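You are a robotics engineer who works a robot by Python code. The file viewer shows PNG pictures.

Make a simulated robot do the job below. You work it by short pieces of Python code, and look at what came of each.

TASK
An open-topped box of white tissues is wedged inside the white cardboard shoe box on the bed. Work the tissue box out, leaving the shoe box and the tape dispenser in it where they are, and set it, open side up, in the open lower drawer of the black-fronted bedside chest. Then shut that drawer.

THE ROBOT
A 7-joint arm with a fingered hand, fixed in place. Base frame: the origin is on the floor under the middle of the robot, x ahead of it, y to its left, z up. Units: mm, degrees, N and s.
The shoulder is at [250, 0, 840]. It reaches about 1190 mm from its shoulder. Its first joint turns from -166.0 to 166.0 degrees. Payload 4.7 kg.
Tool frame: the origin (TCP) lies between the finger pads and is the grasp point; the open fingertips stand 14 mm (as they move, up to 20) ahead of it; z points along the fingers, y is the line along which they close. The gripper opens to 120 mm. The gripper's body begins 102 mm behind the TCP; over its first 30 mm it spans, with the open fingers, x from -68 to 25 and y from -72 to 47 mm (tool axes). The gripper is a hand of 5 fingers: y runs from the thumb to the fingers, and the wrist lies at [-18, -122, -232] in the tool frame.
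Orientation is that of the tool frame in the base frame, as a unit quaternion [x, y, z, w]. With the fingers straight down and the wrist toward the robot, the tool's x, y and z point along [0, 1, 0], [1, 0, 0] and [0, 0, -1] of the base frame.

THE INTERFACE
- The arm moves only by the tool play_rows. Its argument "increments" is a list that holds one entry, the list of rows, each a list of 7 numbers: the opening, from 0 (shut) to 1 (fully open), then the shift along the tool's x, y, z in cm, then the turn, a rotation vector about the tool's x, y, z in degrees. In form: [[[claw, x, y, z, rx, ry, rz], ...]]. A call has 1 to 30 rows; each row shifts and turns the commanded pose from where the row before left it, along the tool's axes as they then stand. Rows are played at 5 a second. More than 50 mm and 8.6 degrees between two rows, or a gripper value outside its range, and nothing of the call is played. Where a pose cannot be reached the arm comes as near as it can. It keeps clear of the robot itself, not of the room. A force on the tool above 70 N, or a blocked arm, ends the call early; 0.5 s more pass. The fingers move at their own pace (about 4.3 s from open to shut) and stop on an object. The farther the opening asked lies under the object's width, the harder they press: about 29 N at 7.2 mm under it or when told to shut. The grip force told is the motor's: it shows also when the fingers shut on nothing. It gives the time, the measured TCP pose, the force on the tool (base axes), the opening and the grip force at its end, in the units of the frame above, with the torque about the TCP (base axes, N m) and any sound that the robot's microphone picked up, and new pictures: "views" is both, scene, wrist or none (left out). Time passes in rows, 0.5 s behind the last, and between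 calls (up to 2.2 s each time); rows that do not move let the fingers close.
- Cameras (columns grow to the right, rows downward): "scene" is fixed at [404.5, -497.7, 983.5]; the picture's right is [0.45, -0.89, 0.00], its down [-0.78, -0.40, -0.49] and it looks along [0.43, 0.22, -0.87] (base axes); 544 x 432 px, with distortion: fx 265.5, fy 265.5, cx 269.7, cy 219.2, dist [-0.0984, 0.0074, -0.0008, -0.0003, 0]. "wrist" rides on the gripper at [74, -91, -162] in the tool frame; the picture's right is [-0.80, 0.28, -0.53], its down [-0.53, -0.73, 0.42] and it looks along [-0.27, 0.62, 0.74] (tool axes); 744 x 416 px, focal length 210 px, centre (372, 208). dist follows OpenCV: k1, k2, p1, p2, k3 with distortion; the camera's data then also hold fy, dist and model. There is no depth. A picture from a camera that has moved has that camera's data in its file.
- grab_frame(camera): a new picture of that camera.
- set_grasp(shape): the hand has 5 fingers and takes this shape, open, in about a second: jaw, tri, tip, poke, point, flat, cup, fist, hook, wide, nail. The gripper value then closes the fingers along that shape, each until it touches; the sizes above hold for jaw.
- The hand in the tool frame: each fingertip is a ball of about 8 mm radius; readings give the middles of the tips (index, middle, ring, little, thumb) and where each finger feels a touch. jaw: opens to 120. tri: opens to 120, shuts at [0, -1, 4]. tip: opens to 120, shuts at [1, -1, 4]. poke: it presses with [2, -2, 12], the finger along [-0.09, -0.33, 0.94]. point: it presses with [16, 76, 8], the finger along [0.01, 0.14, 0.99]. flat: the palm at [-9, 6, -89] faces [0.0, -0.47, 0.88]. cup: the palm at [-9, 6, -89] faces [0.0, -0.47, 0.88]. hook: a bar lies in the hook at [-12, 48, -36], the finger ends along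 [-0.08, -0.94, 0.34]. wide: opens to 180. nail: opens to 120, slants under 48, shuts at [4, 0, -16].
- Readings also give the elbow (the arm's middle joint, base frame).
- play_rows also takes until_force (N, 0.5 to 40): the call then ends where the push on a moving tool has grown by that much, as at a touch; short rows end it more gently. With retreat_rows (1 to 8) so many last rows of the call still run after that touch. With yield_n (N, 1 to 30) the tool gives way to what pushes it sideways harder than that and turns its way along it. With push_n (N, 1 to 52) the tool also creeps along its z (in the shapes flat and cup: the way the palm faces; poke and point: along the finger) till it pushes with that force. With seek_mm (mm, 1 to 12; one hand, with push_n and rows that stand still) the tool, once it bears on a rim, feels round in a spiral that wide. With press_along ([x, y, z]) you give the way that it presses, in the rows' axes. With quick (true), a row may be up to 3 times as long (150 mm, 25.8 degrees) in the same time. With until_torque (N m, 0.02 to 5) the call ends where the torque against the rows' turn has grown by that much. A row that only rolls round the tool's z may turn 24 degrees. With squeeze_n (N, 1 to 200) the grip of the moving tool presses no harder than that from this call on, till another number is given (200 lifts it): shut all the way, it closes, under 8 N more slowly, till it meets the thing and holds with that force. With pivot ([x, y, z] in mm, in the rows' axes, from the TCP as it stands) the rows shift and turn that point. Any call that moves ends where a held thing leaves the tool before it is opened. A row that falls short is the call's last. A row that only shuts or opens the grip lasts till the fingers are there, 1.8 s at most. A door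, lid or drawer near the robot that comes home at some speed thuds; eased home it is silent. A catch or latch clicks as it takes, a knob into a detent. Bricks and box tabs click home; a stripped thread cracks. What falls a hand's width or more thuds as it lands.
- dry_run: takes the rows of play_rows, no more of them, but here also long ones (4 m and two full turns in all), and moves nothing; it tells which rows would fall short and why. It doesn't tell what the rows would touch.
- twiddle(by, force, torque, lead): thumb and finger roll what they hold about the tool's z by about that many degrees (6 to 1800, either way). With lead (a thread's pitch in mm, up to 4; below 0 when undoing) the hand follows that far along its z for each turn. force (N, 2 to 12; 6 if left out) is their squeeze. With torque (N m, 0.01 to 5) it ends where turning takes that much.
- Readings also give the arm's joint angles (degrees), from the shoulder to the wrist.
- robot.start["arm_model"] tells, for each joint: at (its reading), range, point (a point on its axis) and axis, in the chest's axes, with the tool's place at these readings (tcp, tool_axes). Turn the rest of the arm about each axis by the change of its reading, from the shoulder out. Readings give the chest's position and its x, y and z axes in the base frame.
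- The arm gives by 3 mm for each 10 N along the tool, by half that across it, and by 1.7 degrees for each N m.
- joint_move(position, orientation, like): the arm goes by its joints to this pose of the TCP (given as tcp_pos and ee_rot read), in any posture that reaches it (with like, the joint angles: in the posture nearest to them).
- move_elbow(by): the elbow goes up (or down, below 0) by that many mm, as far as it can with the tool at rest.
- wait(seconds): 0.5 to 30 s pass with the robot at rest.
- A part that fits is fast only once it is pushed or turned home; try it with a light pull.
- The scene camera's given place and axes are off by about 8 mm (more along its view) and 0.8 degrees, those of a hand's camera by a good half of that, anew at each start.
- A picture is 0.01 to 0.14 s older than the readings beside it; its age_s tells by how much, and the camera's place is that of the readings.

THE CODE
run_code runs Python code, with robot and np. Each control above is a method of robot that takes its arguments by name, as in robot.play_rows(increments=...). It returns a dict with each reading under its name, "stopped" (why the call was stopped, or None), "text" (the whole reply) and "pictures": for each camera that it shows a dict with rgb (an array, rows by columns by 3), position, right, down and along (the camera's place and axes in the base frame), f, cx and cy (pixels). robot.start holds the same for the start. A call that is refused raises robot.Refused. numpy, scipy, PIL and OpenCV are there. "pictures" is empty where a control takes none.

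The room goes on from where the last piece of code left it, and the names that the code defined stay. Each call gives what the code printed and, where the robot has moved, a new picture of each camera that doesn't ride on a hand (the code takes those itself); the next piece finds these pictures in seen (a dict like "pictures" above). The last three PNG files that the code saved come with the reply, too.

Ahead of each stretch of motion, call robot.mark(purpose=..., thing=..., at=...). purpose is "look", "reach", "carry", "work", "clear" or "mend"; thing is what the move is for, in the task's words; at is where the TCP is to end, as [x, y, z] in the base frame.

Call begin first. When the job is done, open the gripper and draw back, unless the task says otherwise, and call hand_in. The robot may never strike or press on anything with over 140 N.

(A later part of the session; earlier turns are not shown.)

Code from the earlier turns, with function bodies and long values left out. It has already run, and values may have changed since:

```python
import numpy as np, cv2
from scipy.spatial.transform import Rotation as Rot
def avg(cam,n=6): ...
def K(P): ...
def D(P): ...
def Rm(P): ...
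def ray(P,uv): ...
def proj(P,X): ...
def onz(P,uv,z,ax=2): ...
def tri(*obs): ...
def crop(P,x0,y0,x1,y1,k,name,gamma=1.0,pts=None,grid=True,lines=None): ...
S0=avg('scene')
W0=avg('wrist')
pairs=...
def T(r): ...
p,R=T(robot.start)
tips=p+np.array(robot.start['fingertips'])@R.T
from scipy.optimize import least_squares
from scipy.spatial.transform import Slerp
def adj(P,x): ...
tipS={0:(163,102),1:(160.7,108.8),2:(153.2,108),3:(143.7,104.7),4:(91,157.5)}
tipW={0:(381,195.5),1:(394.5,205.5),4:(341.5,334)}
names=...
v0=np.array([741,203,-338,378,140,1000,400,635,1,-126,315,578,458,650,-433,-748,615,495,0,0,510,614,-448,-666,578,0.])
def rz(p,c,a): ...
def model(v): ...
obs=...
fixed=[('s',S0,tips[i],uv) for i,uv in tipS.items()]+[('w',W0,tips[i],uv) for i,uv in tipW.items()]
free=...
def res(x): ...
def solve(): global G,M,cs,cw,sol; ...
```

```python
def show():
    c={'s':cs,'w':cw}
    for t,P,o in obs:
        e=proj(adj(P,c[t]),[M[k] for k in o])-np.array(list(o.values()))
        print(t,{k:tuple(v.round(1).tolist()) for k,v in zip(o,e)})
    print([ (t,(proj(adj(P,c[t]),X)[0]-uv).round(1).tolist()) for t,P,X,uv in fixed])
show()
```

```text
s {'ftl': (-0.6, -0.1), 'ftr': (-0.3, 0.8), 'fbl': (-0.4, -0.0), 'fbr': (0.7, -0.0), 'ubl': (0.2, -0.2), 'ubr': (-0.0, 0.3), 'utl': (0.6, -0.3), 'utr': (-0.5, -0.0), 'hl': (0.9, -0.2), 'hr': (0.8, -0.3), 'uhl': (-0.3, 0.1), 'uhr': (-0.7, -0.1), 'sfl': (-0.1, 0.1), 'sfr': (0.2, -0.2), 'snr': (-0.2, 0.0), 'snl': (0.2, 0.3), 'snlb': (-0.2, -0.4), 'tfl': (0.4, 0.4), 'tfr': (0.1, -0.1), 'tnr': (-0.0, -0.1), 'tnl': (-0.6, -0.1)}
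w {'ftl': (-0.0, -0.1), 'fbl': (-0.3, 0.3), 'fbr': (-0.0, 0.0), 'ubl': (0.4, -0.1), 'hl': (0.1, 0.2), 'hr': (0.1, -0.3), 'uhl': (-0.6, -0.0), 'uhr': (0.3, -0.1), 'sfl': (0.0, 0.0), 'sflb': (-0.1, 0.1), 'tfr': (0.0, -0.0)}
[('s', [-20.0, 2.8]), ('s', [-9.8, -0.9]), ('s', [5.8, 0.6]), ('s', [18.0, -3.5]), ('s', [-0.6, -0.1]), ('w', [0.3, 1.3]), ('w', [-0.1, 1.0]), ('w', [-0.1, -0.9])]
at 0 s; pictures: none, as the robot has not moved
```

```python
tipS={3:(163,102),2:(160.7,108.8),1:(153.2,108),0:(143.7,104.7),4:(91,157.5)}
fixed=[('s',S0,tips[i],uv) for i,uv in tipS.items()]+[('w',W0,tips[i],uv) for i,uv in tipW.items()]
solve(); show()
Sa,Wa=adj(S0,cs),adj(W0,cw)
for k,(a,b) in pairs.items(): print(k,tri((Sa,a),(Wa,b)))
# finger joints in tool frame (side faces at tool x = tip x - 9)
p,R=T(robot.start)
for n,uv,tx in [('idx DIP',(141.5,98.7),-2),('idx PIP',(130.8,87.5),-1),('ring DIP',(161.5,99),-42),('ring PIP',(153,92.5),-42),('little PIP',(154.6,84.7),-60),('thumb IP',(91.3,143.3),-9)]:
    print(n,(onz(Sa,uv,p[1]+tx,1)-p)@R)
print('floor BR', [onz(Wa,(373,213),z).round(0) for z in (150,160,170,180)])
print('right wall', tri((Sa,(309,147)),(Wa,(393,200))), [ (onz(Sa,(309,147),z).round(0),onz(Sa,(290,183),z).round(0),onz(Wa,(385,232),z).round(0)) for z in (280,290,300)])
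```

```text
cs [-4.26  0.24  8.69 -0.58  0.3  -0.01] cw [ 0.99  1.82  3.67  0.1   0.17 -0.04] rms 0.5 max 1.5
xf=743.1±2.6, yl=204.4±4.3, yr=-344.0±2.6, zt=363.9±4.9, zb=126.1±7.3, xc=998.7±4.9, zub=388.9±4.6, zut=627.8±2.6, hl=-2.0±2.2, hr=-130.2±1.7, hz=303.7±5.2, uhz=574.2±2.8, sx0=455.1±2.5, sx1=644.8±2.3, sy0=-432.3±2.7, sy1=-743.0±6.3, szt=613.6±2.2, szb=497.3±3.2, syaw=-0.4±0.3, cyaw=-0.2±0.3, tx0=505.0±2.1, tx1=608.9±2.3, ty0=-447.3±2.9, ty1=-662.3±5.6, tz=578.1±3.8, tyaw=-0.7±0.3
s {'ftl': (-0.6, -0.1), 'ftr': (-0.3, 0.8), 'fbl': (-0.4, -0.0), 'fbr': (0.7, 0.0), 'ubl': (0.2, -0.2), 'ubr': (-0.0, 0.3), 'utl': (0.7, -0.2), 'utr': (-0.5, -0.0), 'hl': (0.9, -0.2), 'hr': (0.8, -0.3), 'uhl': (-0.3, 0.1), 'uhr': (-0.7, -0.1), 'sfl': (-0.0, 0.1), 'sfr': (0.2, -0.2), 'snr': (-0.1, 0.1), 'snl': (0.2, 0.2), 'snlb': (-0.2, -0.4), 'tfl': (0.4, 0.4), 'tfr': (0.1, -0.1), 'tnr': (-0.0, -0.1), 'tnl': (-0.6, -0.1)}
w {'ftl': (0.0, -0.1), 'fbl': (-0.3, 0.3), 'fbr': (-0.0, 0.0), 'ubl': (0.4, -0.1), 'hl': (0.1, 0.2), 'hr': (0.1, -0.3), 'uhl': (-0.6, -0.0), 'uhr': (0.2, -0.1), 'sfl': (-0.0, 0.1), 'sflb': (-0.1, 0.1), 'tfr': (0.0, -0.1)}
[('s', [0.1, -0.8]), ('s', [-0.4, -0.1]), ('s', [-1.1, -0.1]), ('s', [0.4, 0.1]), ('s', [0.1, 0.3]), ('w', [0.3, 1.2]), ('w', [-0.1, 0.9]), ('w', [-0.1, -0.8])]
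front top-left outer (array([746.1, 206.8, 359.9]), [0.4, 0.4])
front bot-left (array([746.2, 206.3, 122.3]), [0.2, 0.2])
front bot-right (array([ 740.6, -342. ,  129.7]), [0.6, 0.6])
upper drawer bot-left (array([998.9, 204.7, 388.4]), [0.0, 0.0])
drawer back-left top (array([1076.7,  190.3,  276.2]), [0.7, 0.7])
drawer back-left floor (array([1049.8,  165.5,  166.2]), [0.6, 0.6])
handle L root (array([741.2,  -1.2, 306.6]), [1.0, 1.0])
handle R root (array([ 740.4, -129.4,  306.1]), [0.6, 0.6])
uphandle L root (array([998.6,  -3.6, 575.1]), [0.1, 0.1])
uphandle R root (array([1001.6, -130.8,  572.1]), [0.1, 0.1])
red roll (array([954.7, 110.3, 172.4]), [0.1, 0.1])
white roll (array([951.3,   0.4, 179.1]), [0.0, 0.0])
lantern corner (array([1053.7,  -79.2,  650.8]), [0.4, 0.4])
lantern corner2 (array([1169.6, -177.2,  648.7]), [0.9, 0.9])
thing (array([860.2,  69.1, 189.3]), [1.7, 1.7])
thing2 (array([875.1, -24.9, 180.2]), [1.1, 1.1])
idx DIP [ -2.    62.79 -15.28]
idx PIP [ -1.    53.46 -43.42]
ring DIP [-42.    71.86 -20.43]
ring PIP [-42.    60.59 -40.67]
little PIP [-60.    55.27 -63.1 ]
thumb IP [ -9.   -57.56 -22.65]
floor BR [array([1059., -306.,  150.]), array([1051., -302.,  160.]), array([1043., -299.,  170.]), array([1035., -295.,  180.])]
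right wall (array([1067. , -317.8,  278.8]), [1.0, 1.0]) [(array([1067., -318.,  280.]), array([ 893., -323.,  280.]), array([ 911., -323.,  280.])), (array([1058., -320.,  290.]), array([ 886., -326.,  290.]), array([ 904., -318.,  290.])), (array([1048., -323.,  300.]), array([ 879., -328.,  300.]), array([ 896., -313.,  300.]))]
at 0 s; pictures: none, as the robot has not moved
```

```python
last=robot.start
Rdown=np.array([[0,1,0],[1,0,0],[0,0,-1.]]).T
def Rb(yaw=0,pitch=0,roll=0):  # base-frame turns of the fingers-down pose; pitch>0 swings the fingers forward (+x)
    return (Rot.from_euler('z',yaw,degrees=True)*Rot.from_euler('y',-pitch,degrees=True)*Rot.from_euler('x',roll,degrees=True)).as_matrix()@Rdown
def rows_from(p,R,poses):
    rows=[]
    for g,q,Q in poses:
        rows.append([float(g),*((R.T@(q-p))/10).tolist(),*Rot.from_matrix(R.T@Q).as_rotvec(degrees=True).tolist()]); p,R=q,Q
    return rows
def prof(n,ramp=0.3):
    t=(np.arange(n)+.5)/n; v=np.minimum(1,np.minimum(t,1-t)/ramp); v=np.sin(v*np.pi/2); return np.cumsum(v)/v.sum()
def line(q,Q,g0,g1,n,start=None):
    p,R=start or T(last); sl=Slerp([0,1],Rot.from_matrix([R,Q]))
    return rows_from(p,R,[(g0+(g1-g0)*s,p+(np.array(q,float)-p)*s,sl(min(s,1)).as_matrix()) for s in prof(n)])
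def play(rows,**k):
    global last
    last=robot.play_rows(increments=[rows],**k); print(last['text']); return last
robot.mark(purpose='reach',thing='tissue box',at=[554,-550,548])
play(line([554,-550,655],Rb(-0.6),1,1,15))
H1=last; W1=avg('wrist'); S1=avg('scene')
def boxl(a,b,c,d): return [(M[a],M[b]),(M[b],M[c]),(M[c],M[d]),(M[d],M[a])]
crop(adj(W1,cw),200,60,620,416,3.5,'a.png',0.8,pts=[M[k] for k in M if k[0] in 'st'])
```

```text
clock: 3.5
tcp_pos: [552.4, -549.5, 654.2]
ee_rot: [0.709, 0.705, 0.001, 0.001]
ft_force: [0.4, -0.1, 0.1]
ft_torque: [0.0, 0.01, 0.02]
finger_gap: 119.9
gripper_force: 0.0
shape: jaw
fingertips: [[6.9, 68.5, 4.5], [-12.6, 68.0, 4.8], [-33.1, 68.8, 0.2], [-50.6, 66.7, -22.4], [0.8, -68.7, 3.5]]
joint angles: [72.5, 3.6, 59.6, 70.5, 52.2, 46.8, -109.5]
elbow: [325.7, -239.0, 1155.7]
joints allow a turn about the tool's z of: [200.0, -110.0]
chest position: [249.7, -0.4, 839.2]
chest axes: [[1.0, 0.0, -0.0001], [0.0, 1.0, 0.0001], [0.0001, -0.0001, 1.0]]
at 3 s; pictures: scene, a.png
```

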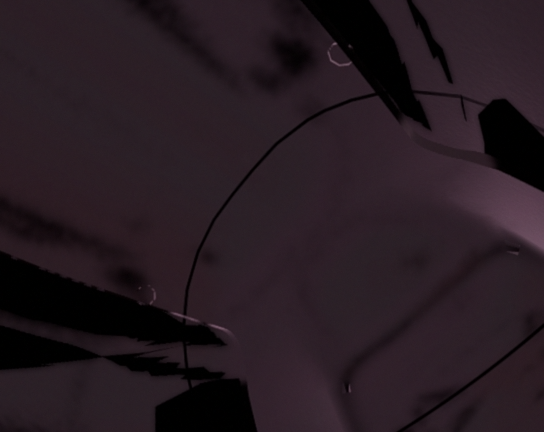

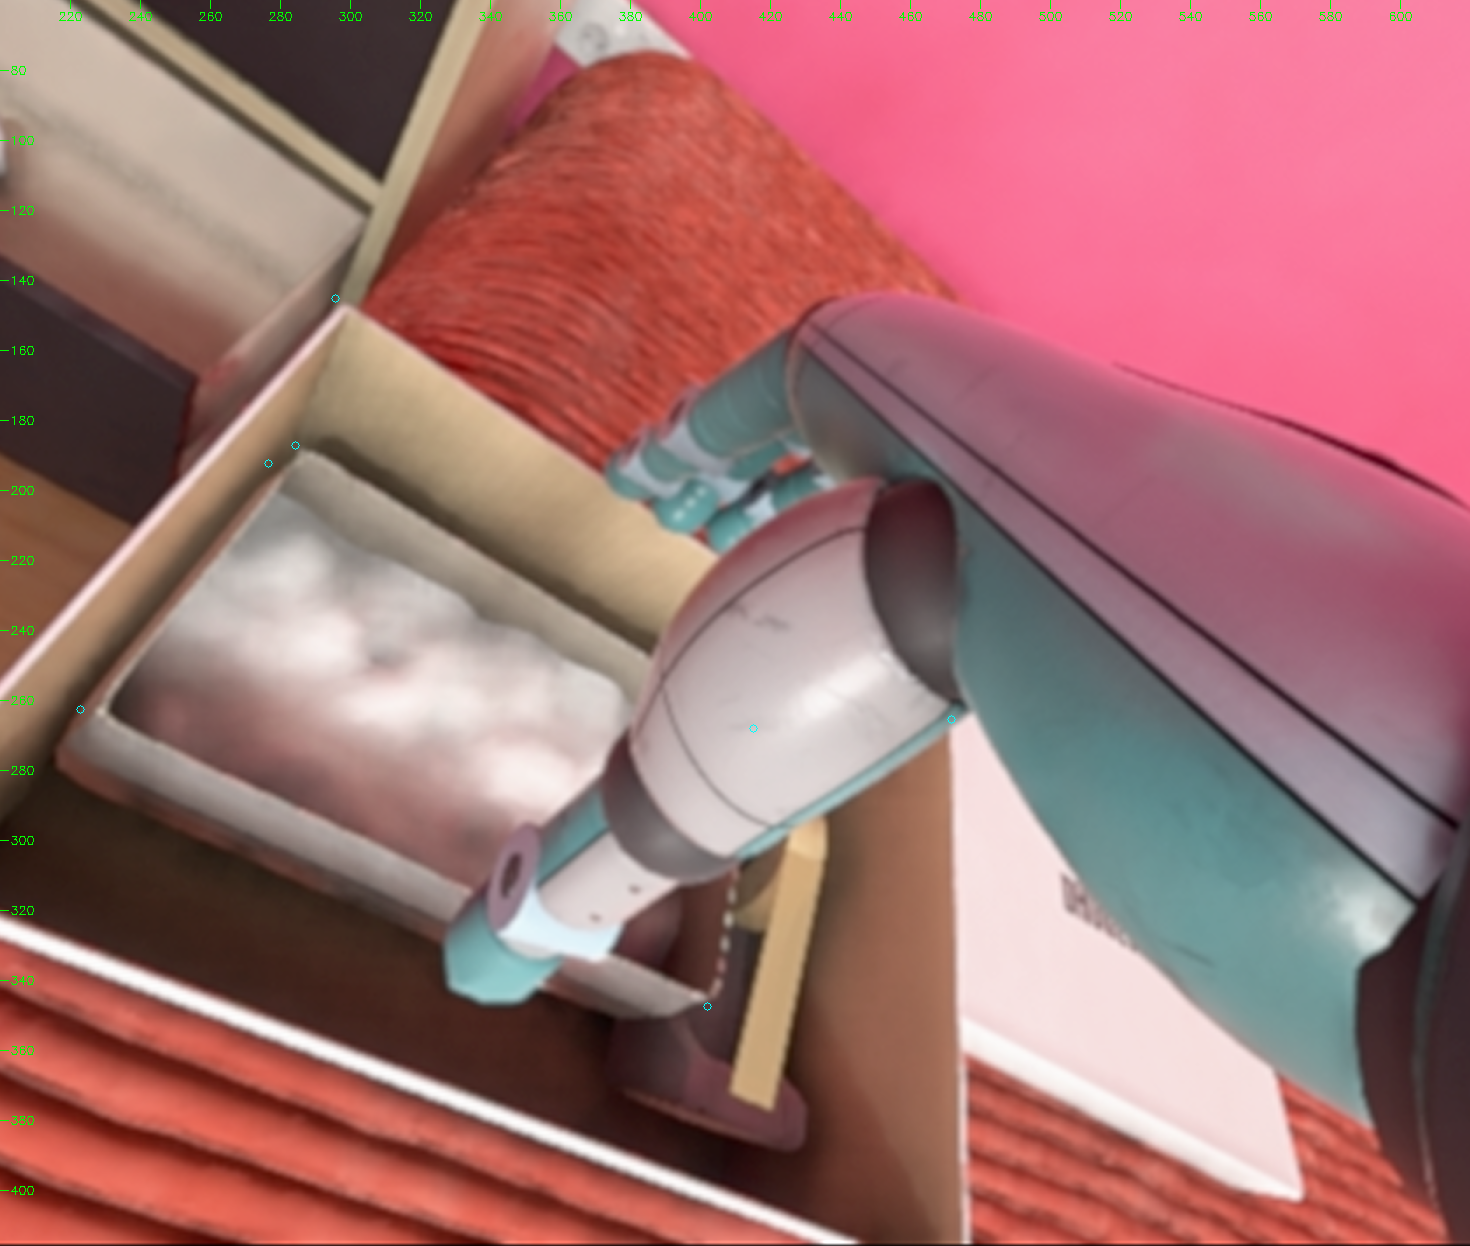

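```python
crop(W1,130,130,330,330,7,'a.png',0.7)
crop(W1,330,280,490,416,8,'b.png',0.6)
crop(W1,0,0,340,230,4.5,'c.png',0.6)
```

```text
at 3 s; pictures: a.png, b.png, c.png
```

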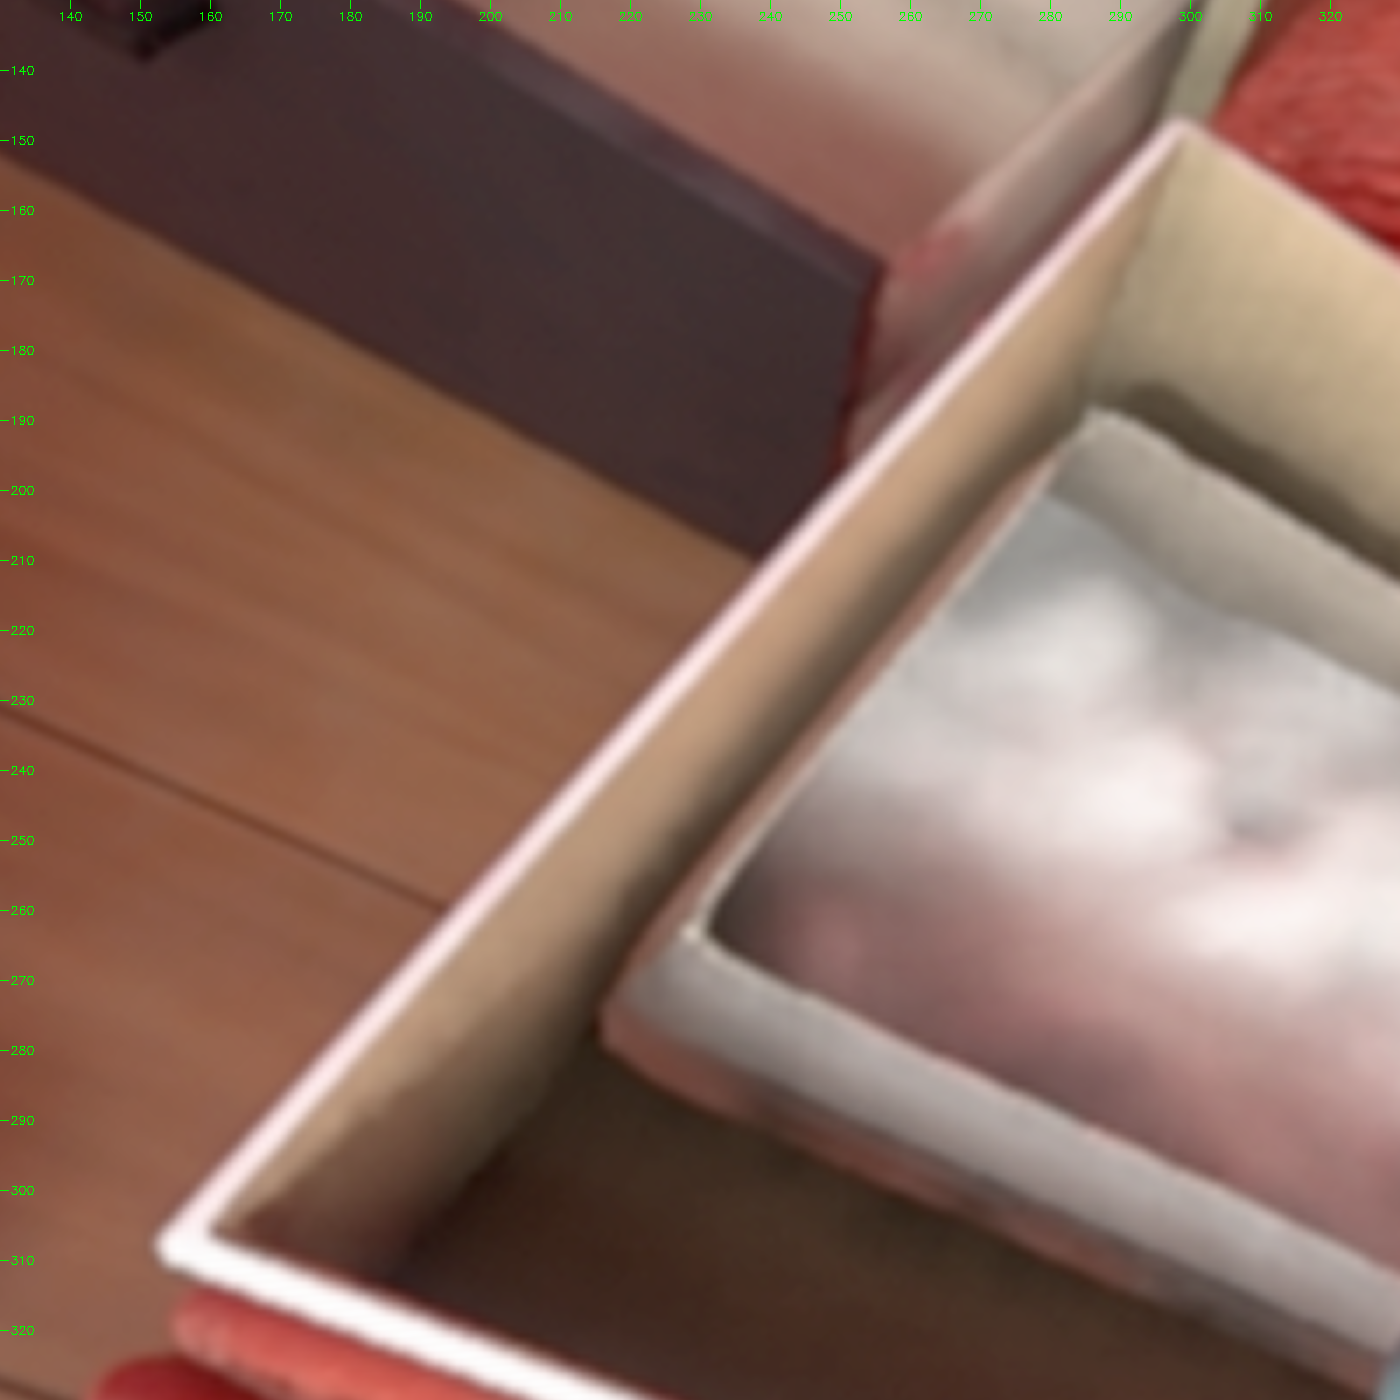

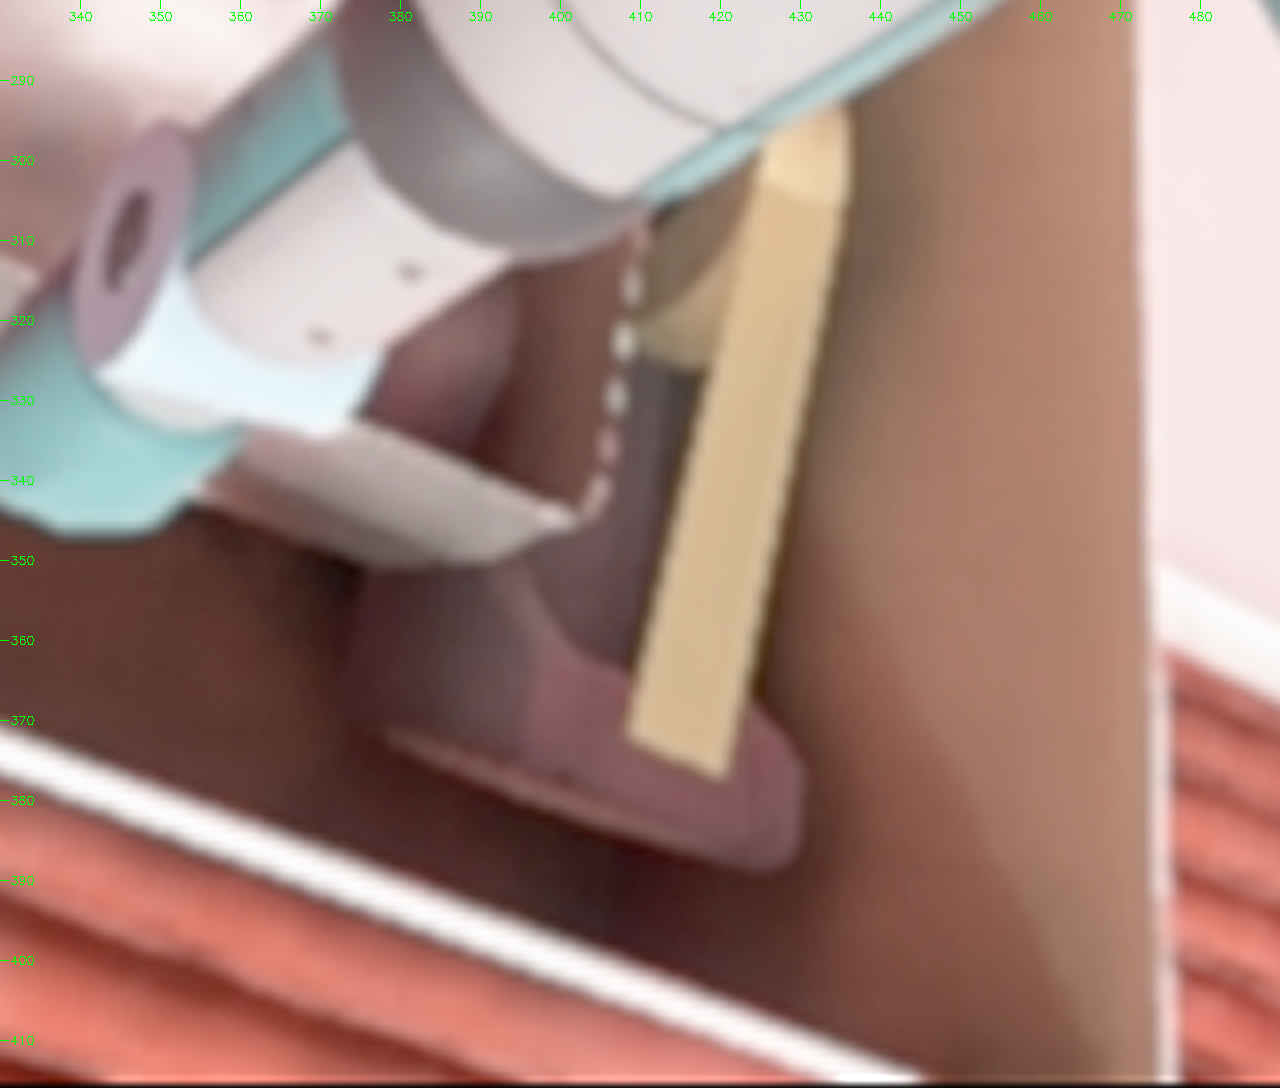

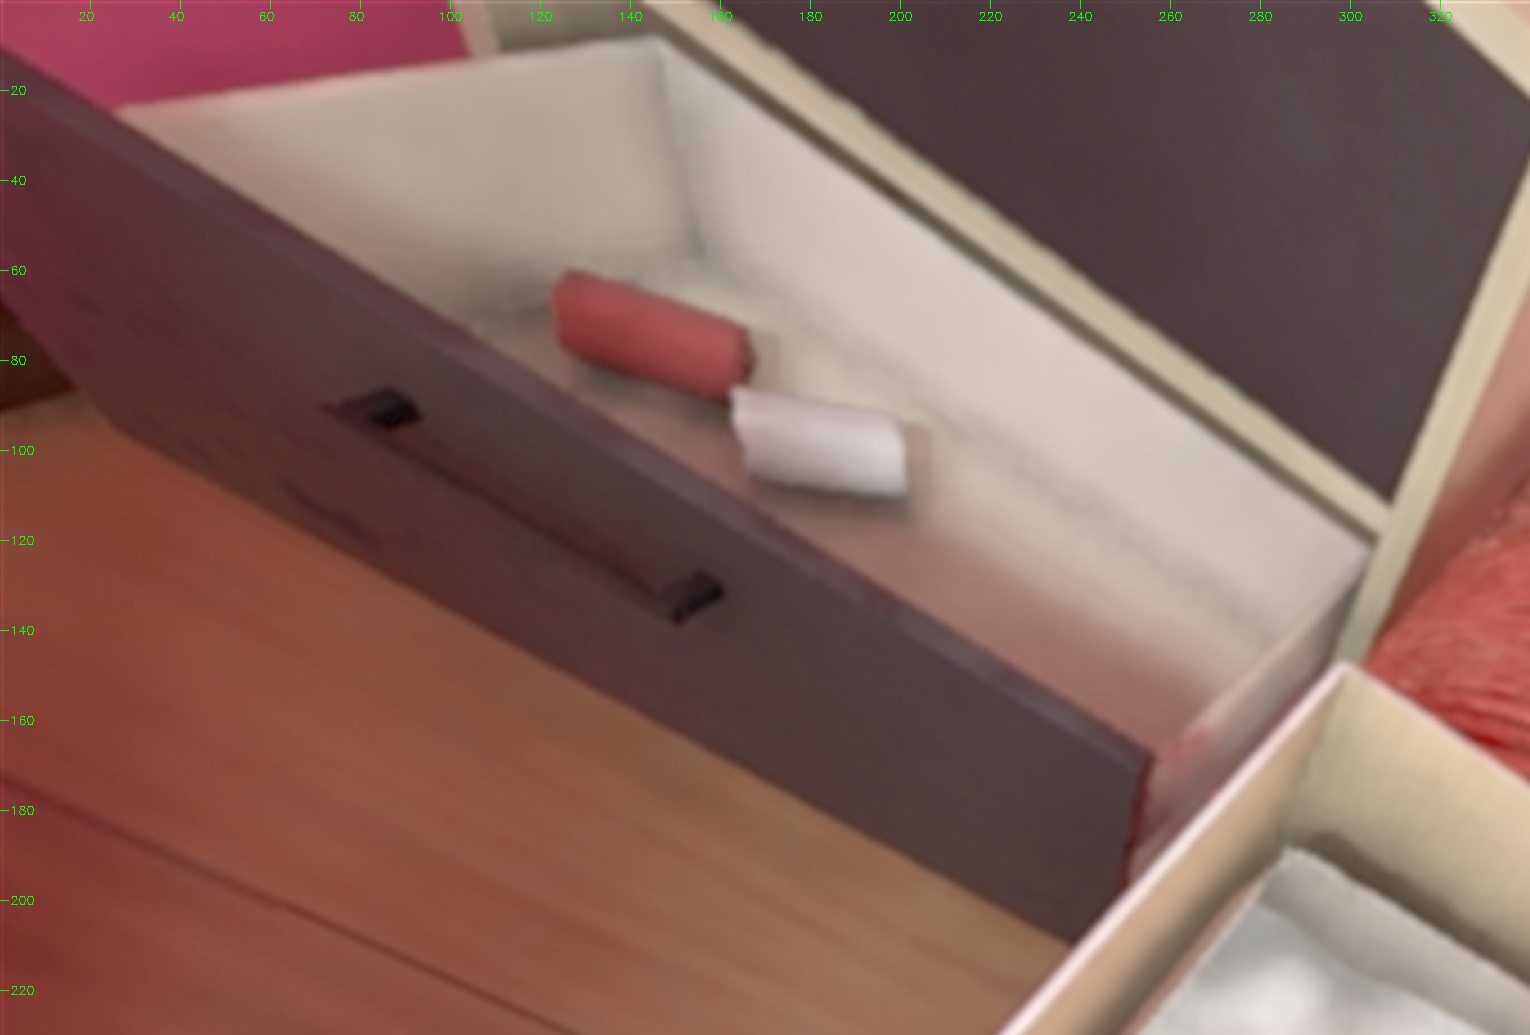

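```python
obs=obs[:2]+[('w',W1,dict(sfl=(298.7,146.3),snl=(151,308.7),tfl=(286.5,187.7),tnl=(227.3,263.5),tnr=(404,346),ftr=(253.5,171.5),ubr=(309,112),hl=(89,90.5),hr=(157,130.5),fbl=(26,95.5)))]
free=free[:5]
free[0]=free[0][:2]+[('w',W1,(145,74))]; free[1]=free[1][:2]+[('w',W1,(182.5,98.5))]; free[4]=free[4][:2]+[('w',W1,(146,8))]
solve(); show()
Sa,Wa,W1a=adj(S0,cs),adj(W0,cw),adj(W1,cw)
print('bulge NL',tri((Sa,(266,291)),(W1a,(216,277))))
print('tnl',tri((Sa,(272,280.5)),(W1a,(227.3,263.5))))
print('tnr',tri((Sa,(406.5,347)),(W1a,(404,346))))
L=boxl('tfl','tfr','tnr','tnl')+boxl('sfl','sfr','snr','snl')
dz=np.array([0,0,G['szb']+3-G['tz']])
L+=[(a+dz,b+dz) for a,b in L[:4]]+[(M[k],M[k]+dz) for k in ('tfl','tfr','tnr','tnl')]
crop(W1a,140,130,490,416,4,'a.png',0.6,lines=L)
crop(Sa,230,180,510,420,5,'b.png',0.6,lines=L)
crop(Wa,430,300,630,416,7,'c.png',0.7,lines=[L[0],L[4]])
```

```text
cs [-1.17 -0.49  7.18 -0.69  0.12 -0.19] cw [ 2.03  1.62  2.41  0.18 -0.19 -0.11] rms 0.61 max 2.1
xf=744.2±1.5, yl=210.9±1.4, yr=-343.4±1.1, zt=358.3±2.1, zb=114.8±2.3, xc=1002.0±2.0, zub=384.4±2.5, zut=625.7±2.1, hl=2.0±1.3, hr=-127.8±1.2, hz=297.9±1.7, uhz=571.8±1.9, sx0=456.5±0.9, sx1=647.5±1.3, sy0=-434.1±0.7, sy1=-746.9±1.8, szt=612.2±1.5, szb=494.2±2.1, syaw=-0.2±0.1, cyaw=-0.1±0.1, tx0=506.6±1.0, tx1=611.4±1.5, ty0=-448.6±0.8, ty1=-665.9±1.6, tz=575.8±2.2, tyaw=-0.3±0.2
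s {'ftl': (-0.5, -0.2), 'ftr': (-0.6, 1.3), 'fbl': (0.0, 0.3), 'fbr': (0.5, 0.6), 'ubl': (0.2, -0.4), 'ubr': (0.0, 0.5), 'utl': (0.6, -0.5), 'utr': (-0.5, 0.1), 'hl': (0.9, -0.2), 'hr': (0.7, -0.1), 'uhl': (-0.3, -0.0), 'uhr': (-0.7, -0.2), 'sfl': (0.1, 0.0), 'sfr': (0.4, -0.2), 'snr': (-0.2, -0.0), 'snl': (0.4, 0.1), 'snlb': (0.0, -0.5), 'tfl': (0.1, 0.5), 'tfr': (0.1, -0.2), 'tnr': (0.1, -0.3), 'tnl': (-0.7, 0.1)}
w {'ftl': (0.0, 0.1), 'fbl': (0.3, 0.8), 'fbr': (-0.5, 0.3), 'ubl': (0.3, 0.1), 'hl': (-0.1, 0.2), 'hr': (-0.1, -0.2), 'uhl': (-1.1, -0.0), 'uhr': (0.0, -0.1), 'sfl': (0.3, -0.2), 'sflb': (-0.1, -0.1), 'tfr': (0.3, -0.5)}
w {'sfl': (-0.3, 0.4), 'snl': (-0.1, 0.0), 'tfl': (0.3, 0.6), 'tnl': (-0.1, -0.4), 'tnr': (-0.1, 0.3), 'ftr': (-0.0, -0.4), 'ubr': (0.6, -0.1), 'hl': (0.6, -0.3), 'hr': (0.6, -0.4), 'fbl': (-0.9, -0.2)}
[('s', [-0.1, -0.7]), ('s', [-0.6, -0.1]), ('s', [-1.2, -0.1]), ('s', [0.4, 0.1]), ('s', [0.1, 0.1]), ('w', [0.6, 1.7]), ('w', [0.2, 1.4]), ('w', [-0.2, -1.4])]
bulge NL (array([ 501.1, -441.3,  517.1]), [0.5, 0.5])
tnl (array([ 503. , -451.3,  594.9]), [0.2, 0.2])
tnr (array([ 506.1, -665.9,  575.4]), [0.4, 0.4])
at 3 s; pictures: a.png, b.png, c.png
```

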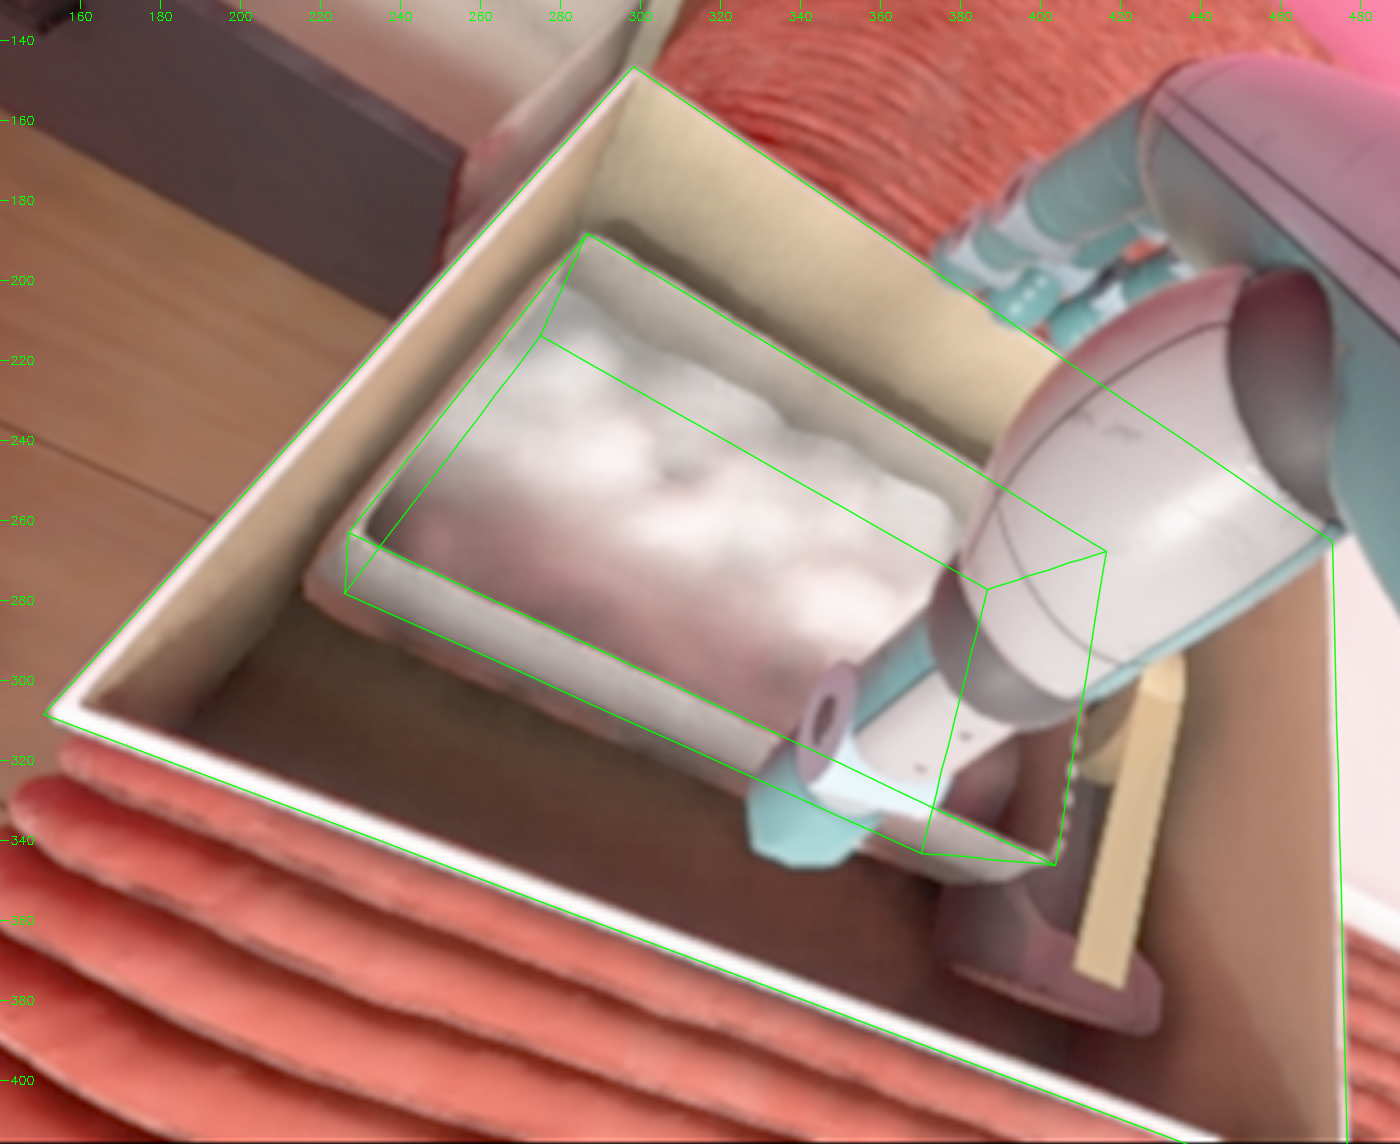

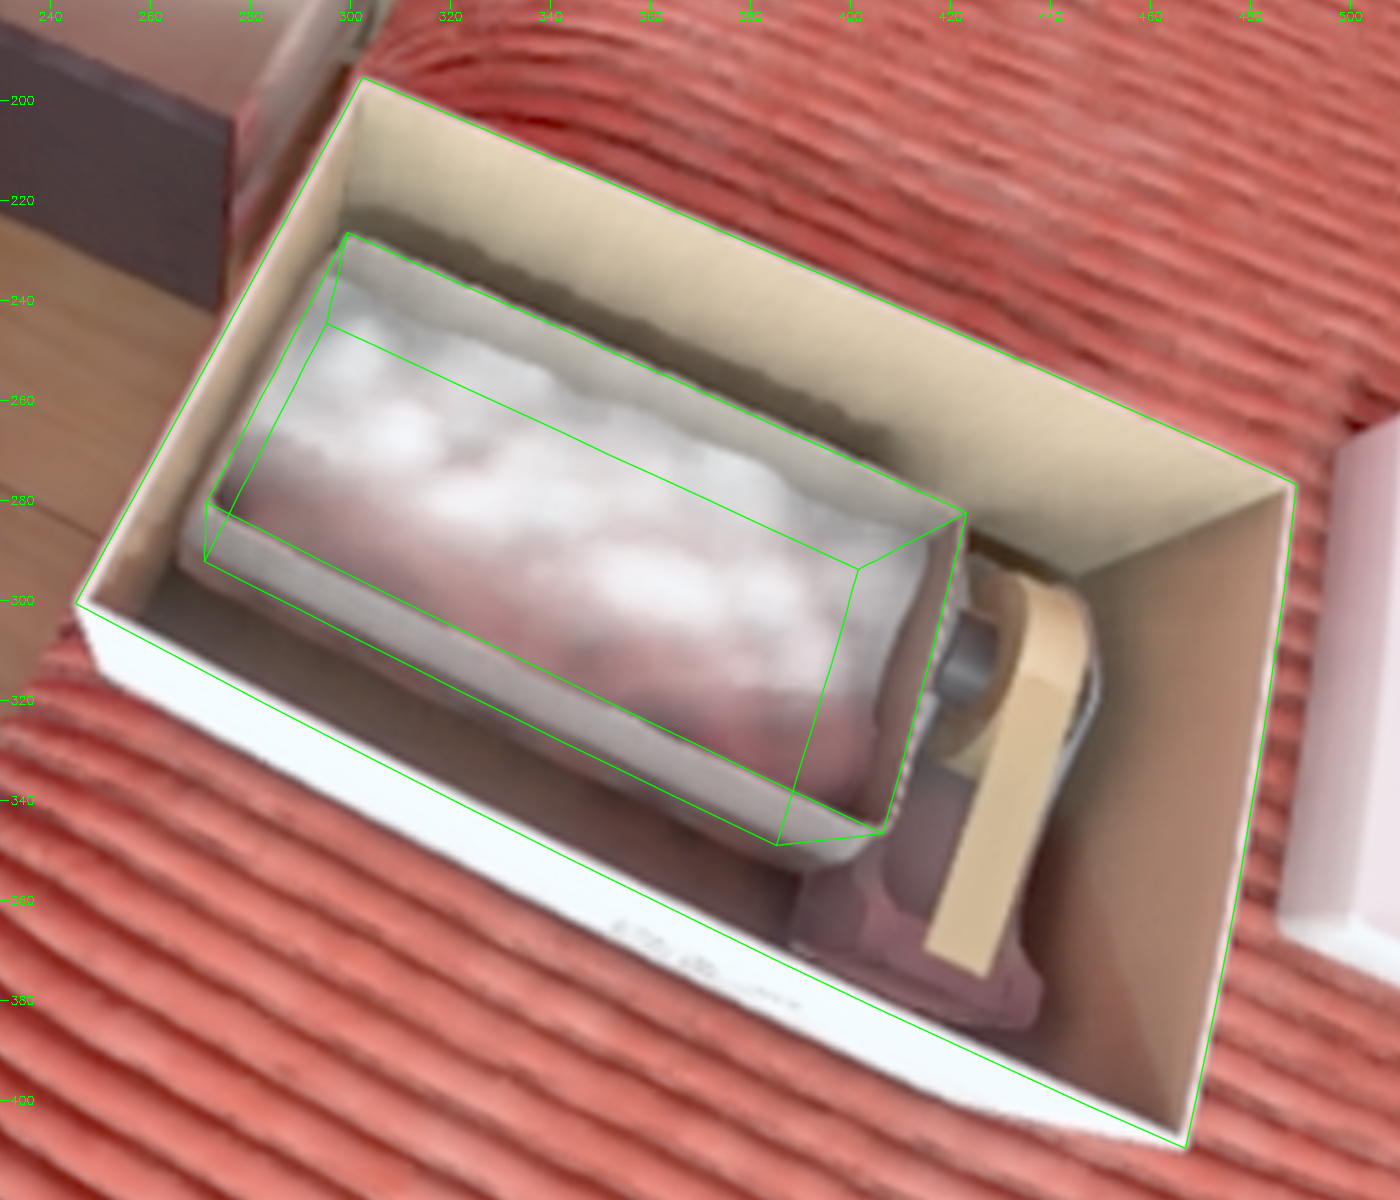

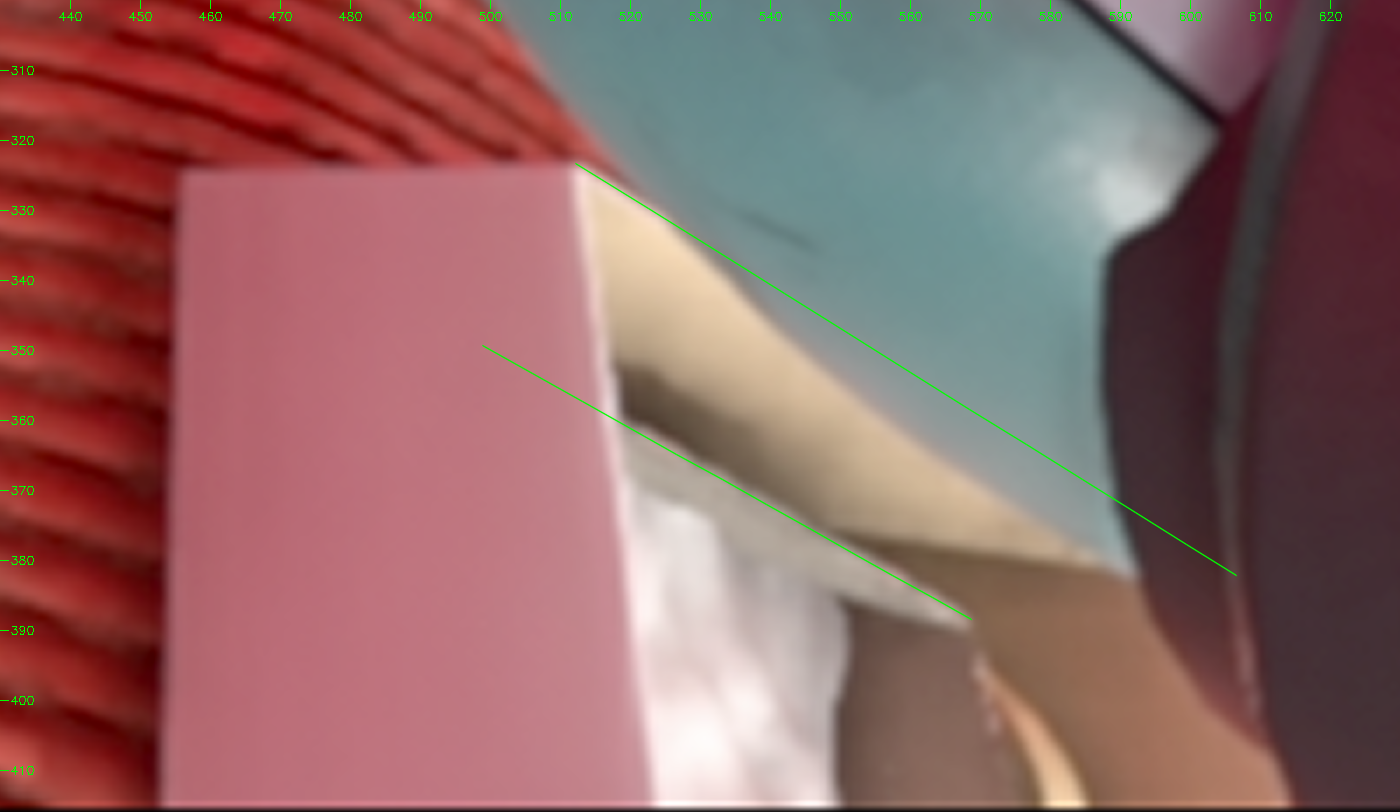

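```python
crop(Sa,370,325,420,370,22,'a.png',0.5)
crop(W1a,205,250,255,300,20,'b.png',0.5)
crop(W1a,345,325,415,365,18,'c.png',0.5)
def onplane(P,uv,p0,n):
    o,d=ray(P,uv); n=np.array(n,float); return o+d*((p0-o)@n)/(d@n)
for uv in [(406.5,347),(403,349.5),(399,352.5),(395,353.7),(391,353.8)]:
    print('S nr',uv,onplane(Sa,uv,M['tnr'],[1,-1,0])-M['tnr'])
for uv in [(402,346),(397,348),(391,350.3),(385,351),(378,350.5)]:
    print('W nr',uv,onplane(W1a,uv,M['tnr'],[1,-1,0])-M['tnr'])
for uv in [(227.3,263.5),(222,270),(218,275),(216,279)]:
    print('W nl',uv,onplane(W1a,uv,M['tnl'],[1,1,0])-M['tnl'])
for z in (550,540,530,520,510):
    print(z,onz(W1a,(270,305),z),onz(Sa,(330,323.5),z),onz(W1a,(240,244),z))
```

```text
S nr (406.5, 347) [-0.26 -0.26 -0.65]
S nr (403, 349.5) [ -2.38  -2.38 -14.99]
S nr (399, 352.5) [ -5.12  -5.12 -32.71]
S nr (395, 353.7) [ -6.11  -6.11 -48.76]
S nr (391, 353.8) [ -5.93  -5.93 -63.98]
W nr (402, 346) [ 0.1   0.1  -3.56]
W nr (397, 348) [ -2.03  -2.03 -15.56]
W nr (391, 350.3) [ -4.69  -4.69 -30.92]
W nr (385, 351) [ -6.04  -6.04 -46.04]
W nr (378, 350.5) [ -6.44  -6.44 -63.94]
W nl (227.3, 263.5) [ 0.06 -0.06 -1.79]
W nl (222, 270) [ -2.89   2.89 -24.45]
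W nl (218, 275) [ -5.42   5.42 -44.31]
W nl (216, 279) [ -6.92   6.92 -64.04]
550 [ 493.13 -504.62  550.  ] [ 493.73 -556.69  550.  ] [ 534.8  -443.27  550.  ]
540 [ 494.38 -505.62  540.  ] [ 495.75 -558.13  540.  ] [ 537.63 -441.94  540.  ]
530 [ 495.64 -506.61  530.  ] [ 497.77 -559.58  530.  ] [ 540.47 -440.62  530.  ]
520 [ 496.9  -507.61  520.  ] [ 499.78 -561.03  520.  ] [ 543.31 -439.29  520.  ]
510 [ 498.16 -508.6   510.  ] [ 501.8  -562.47  510.  ] [ 546.14 -437.96  510.  ]
at 3 s; pictures: a.png, b.png, c.png
```

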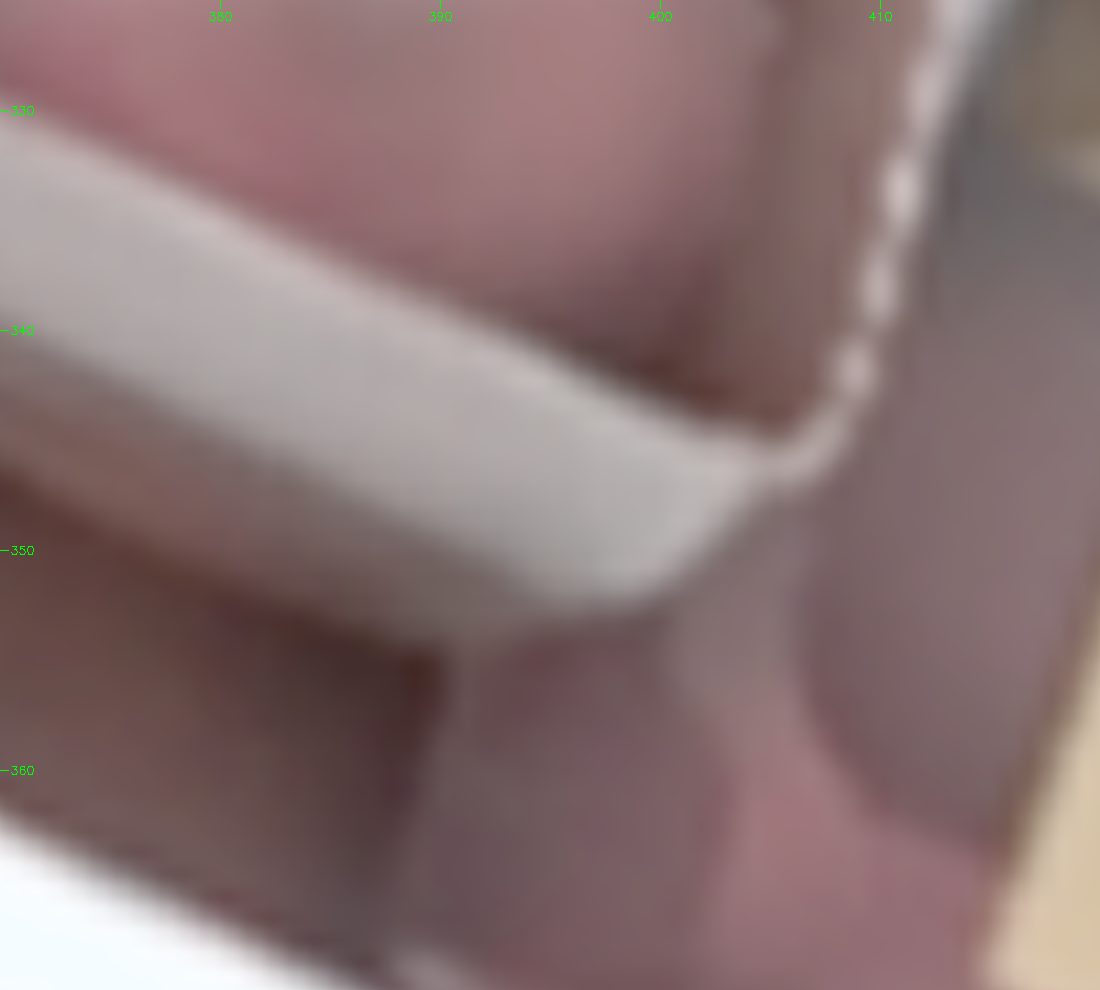

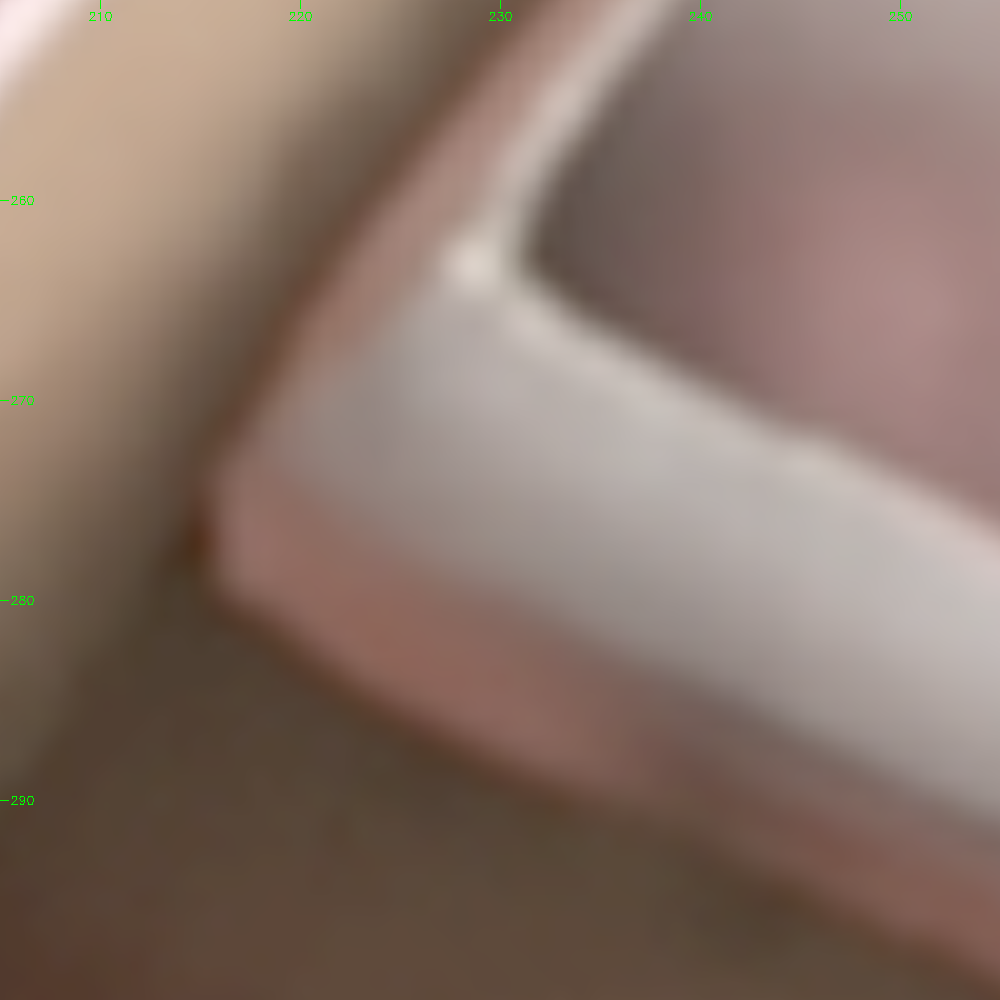

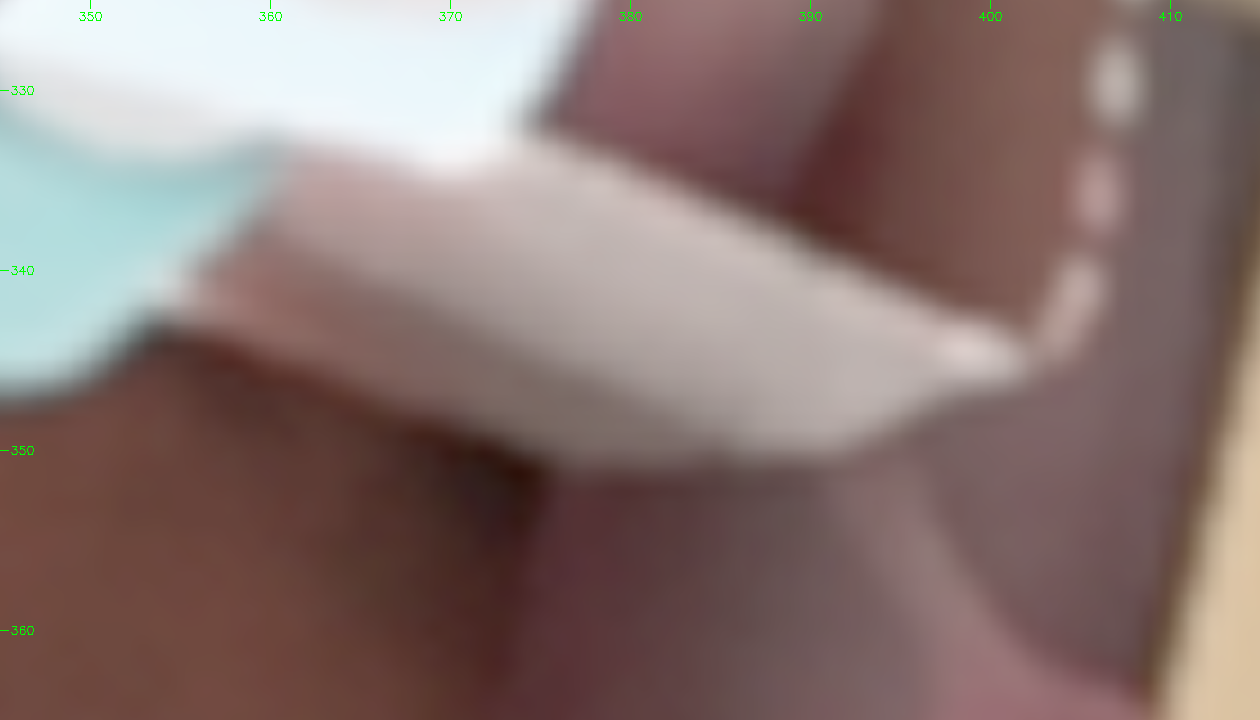

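```python
robot.mark(purpose='reach',thing='tissue box',at=[558.5,-551,558])
play(line([558.5,-551,598],Rb(-0.4),1,1,4))
if np.linalg.norm(last['ft_force'])<3:
    play(line([558.5,-551,558],Rb(-0.4),1,1,6),until_force=3)
W2=avg('wrist'); W2a=adj(W2,cw); H2=last
crop(W2a,100,60,540,416,3.4,'a.png',0.7,lines=L[:8])
```

```text
clock: 4.8
tcp_pos: [558.7, -552.1, 597.6]
ee_rot: [0.712, 0.702, 0.0, 0.0]
ft_force: [-3.8, 0.4, 1.4]
ft_torque: [-0.03, -0.14, -0.01]
finger_gap: 118.8
gripper_force: 0.0
shape: jaw
fingertips: [[6.9, 68.5, 4.5], [-12.6, 65.5, 5.1], [-33.1, 68.8, 0.2], [-50.6, 66.7, -22.4], [0.8, -68.7, 3.5]]
touch: [-, [-13.0, 83.9, -14.2], -, -, -]
joint angles: [71.9, 7.9, 62.5, 67.7, 55.6, 43.6, -113.4]
elbow: [334.4, -260.5, 1122.5]
joints allow a turn about the tool's z of: [200.0, -110.0]
chest position: [249.6, -0.4, 839.2]
chest axes: [[1.0, -0.0001, 0.0], [0.0001, 1.0, 0.0001], [0.0, -0.0001, 1.0]]
at 5 s; pictures: scene, a.png
```

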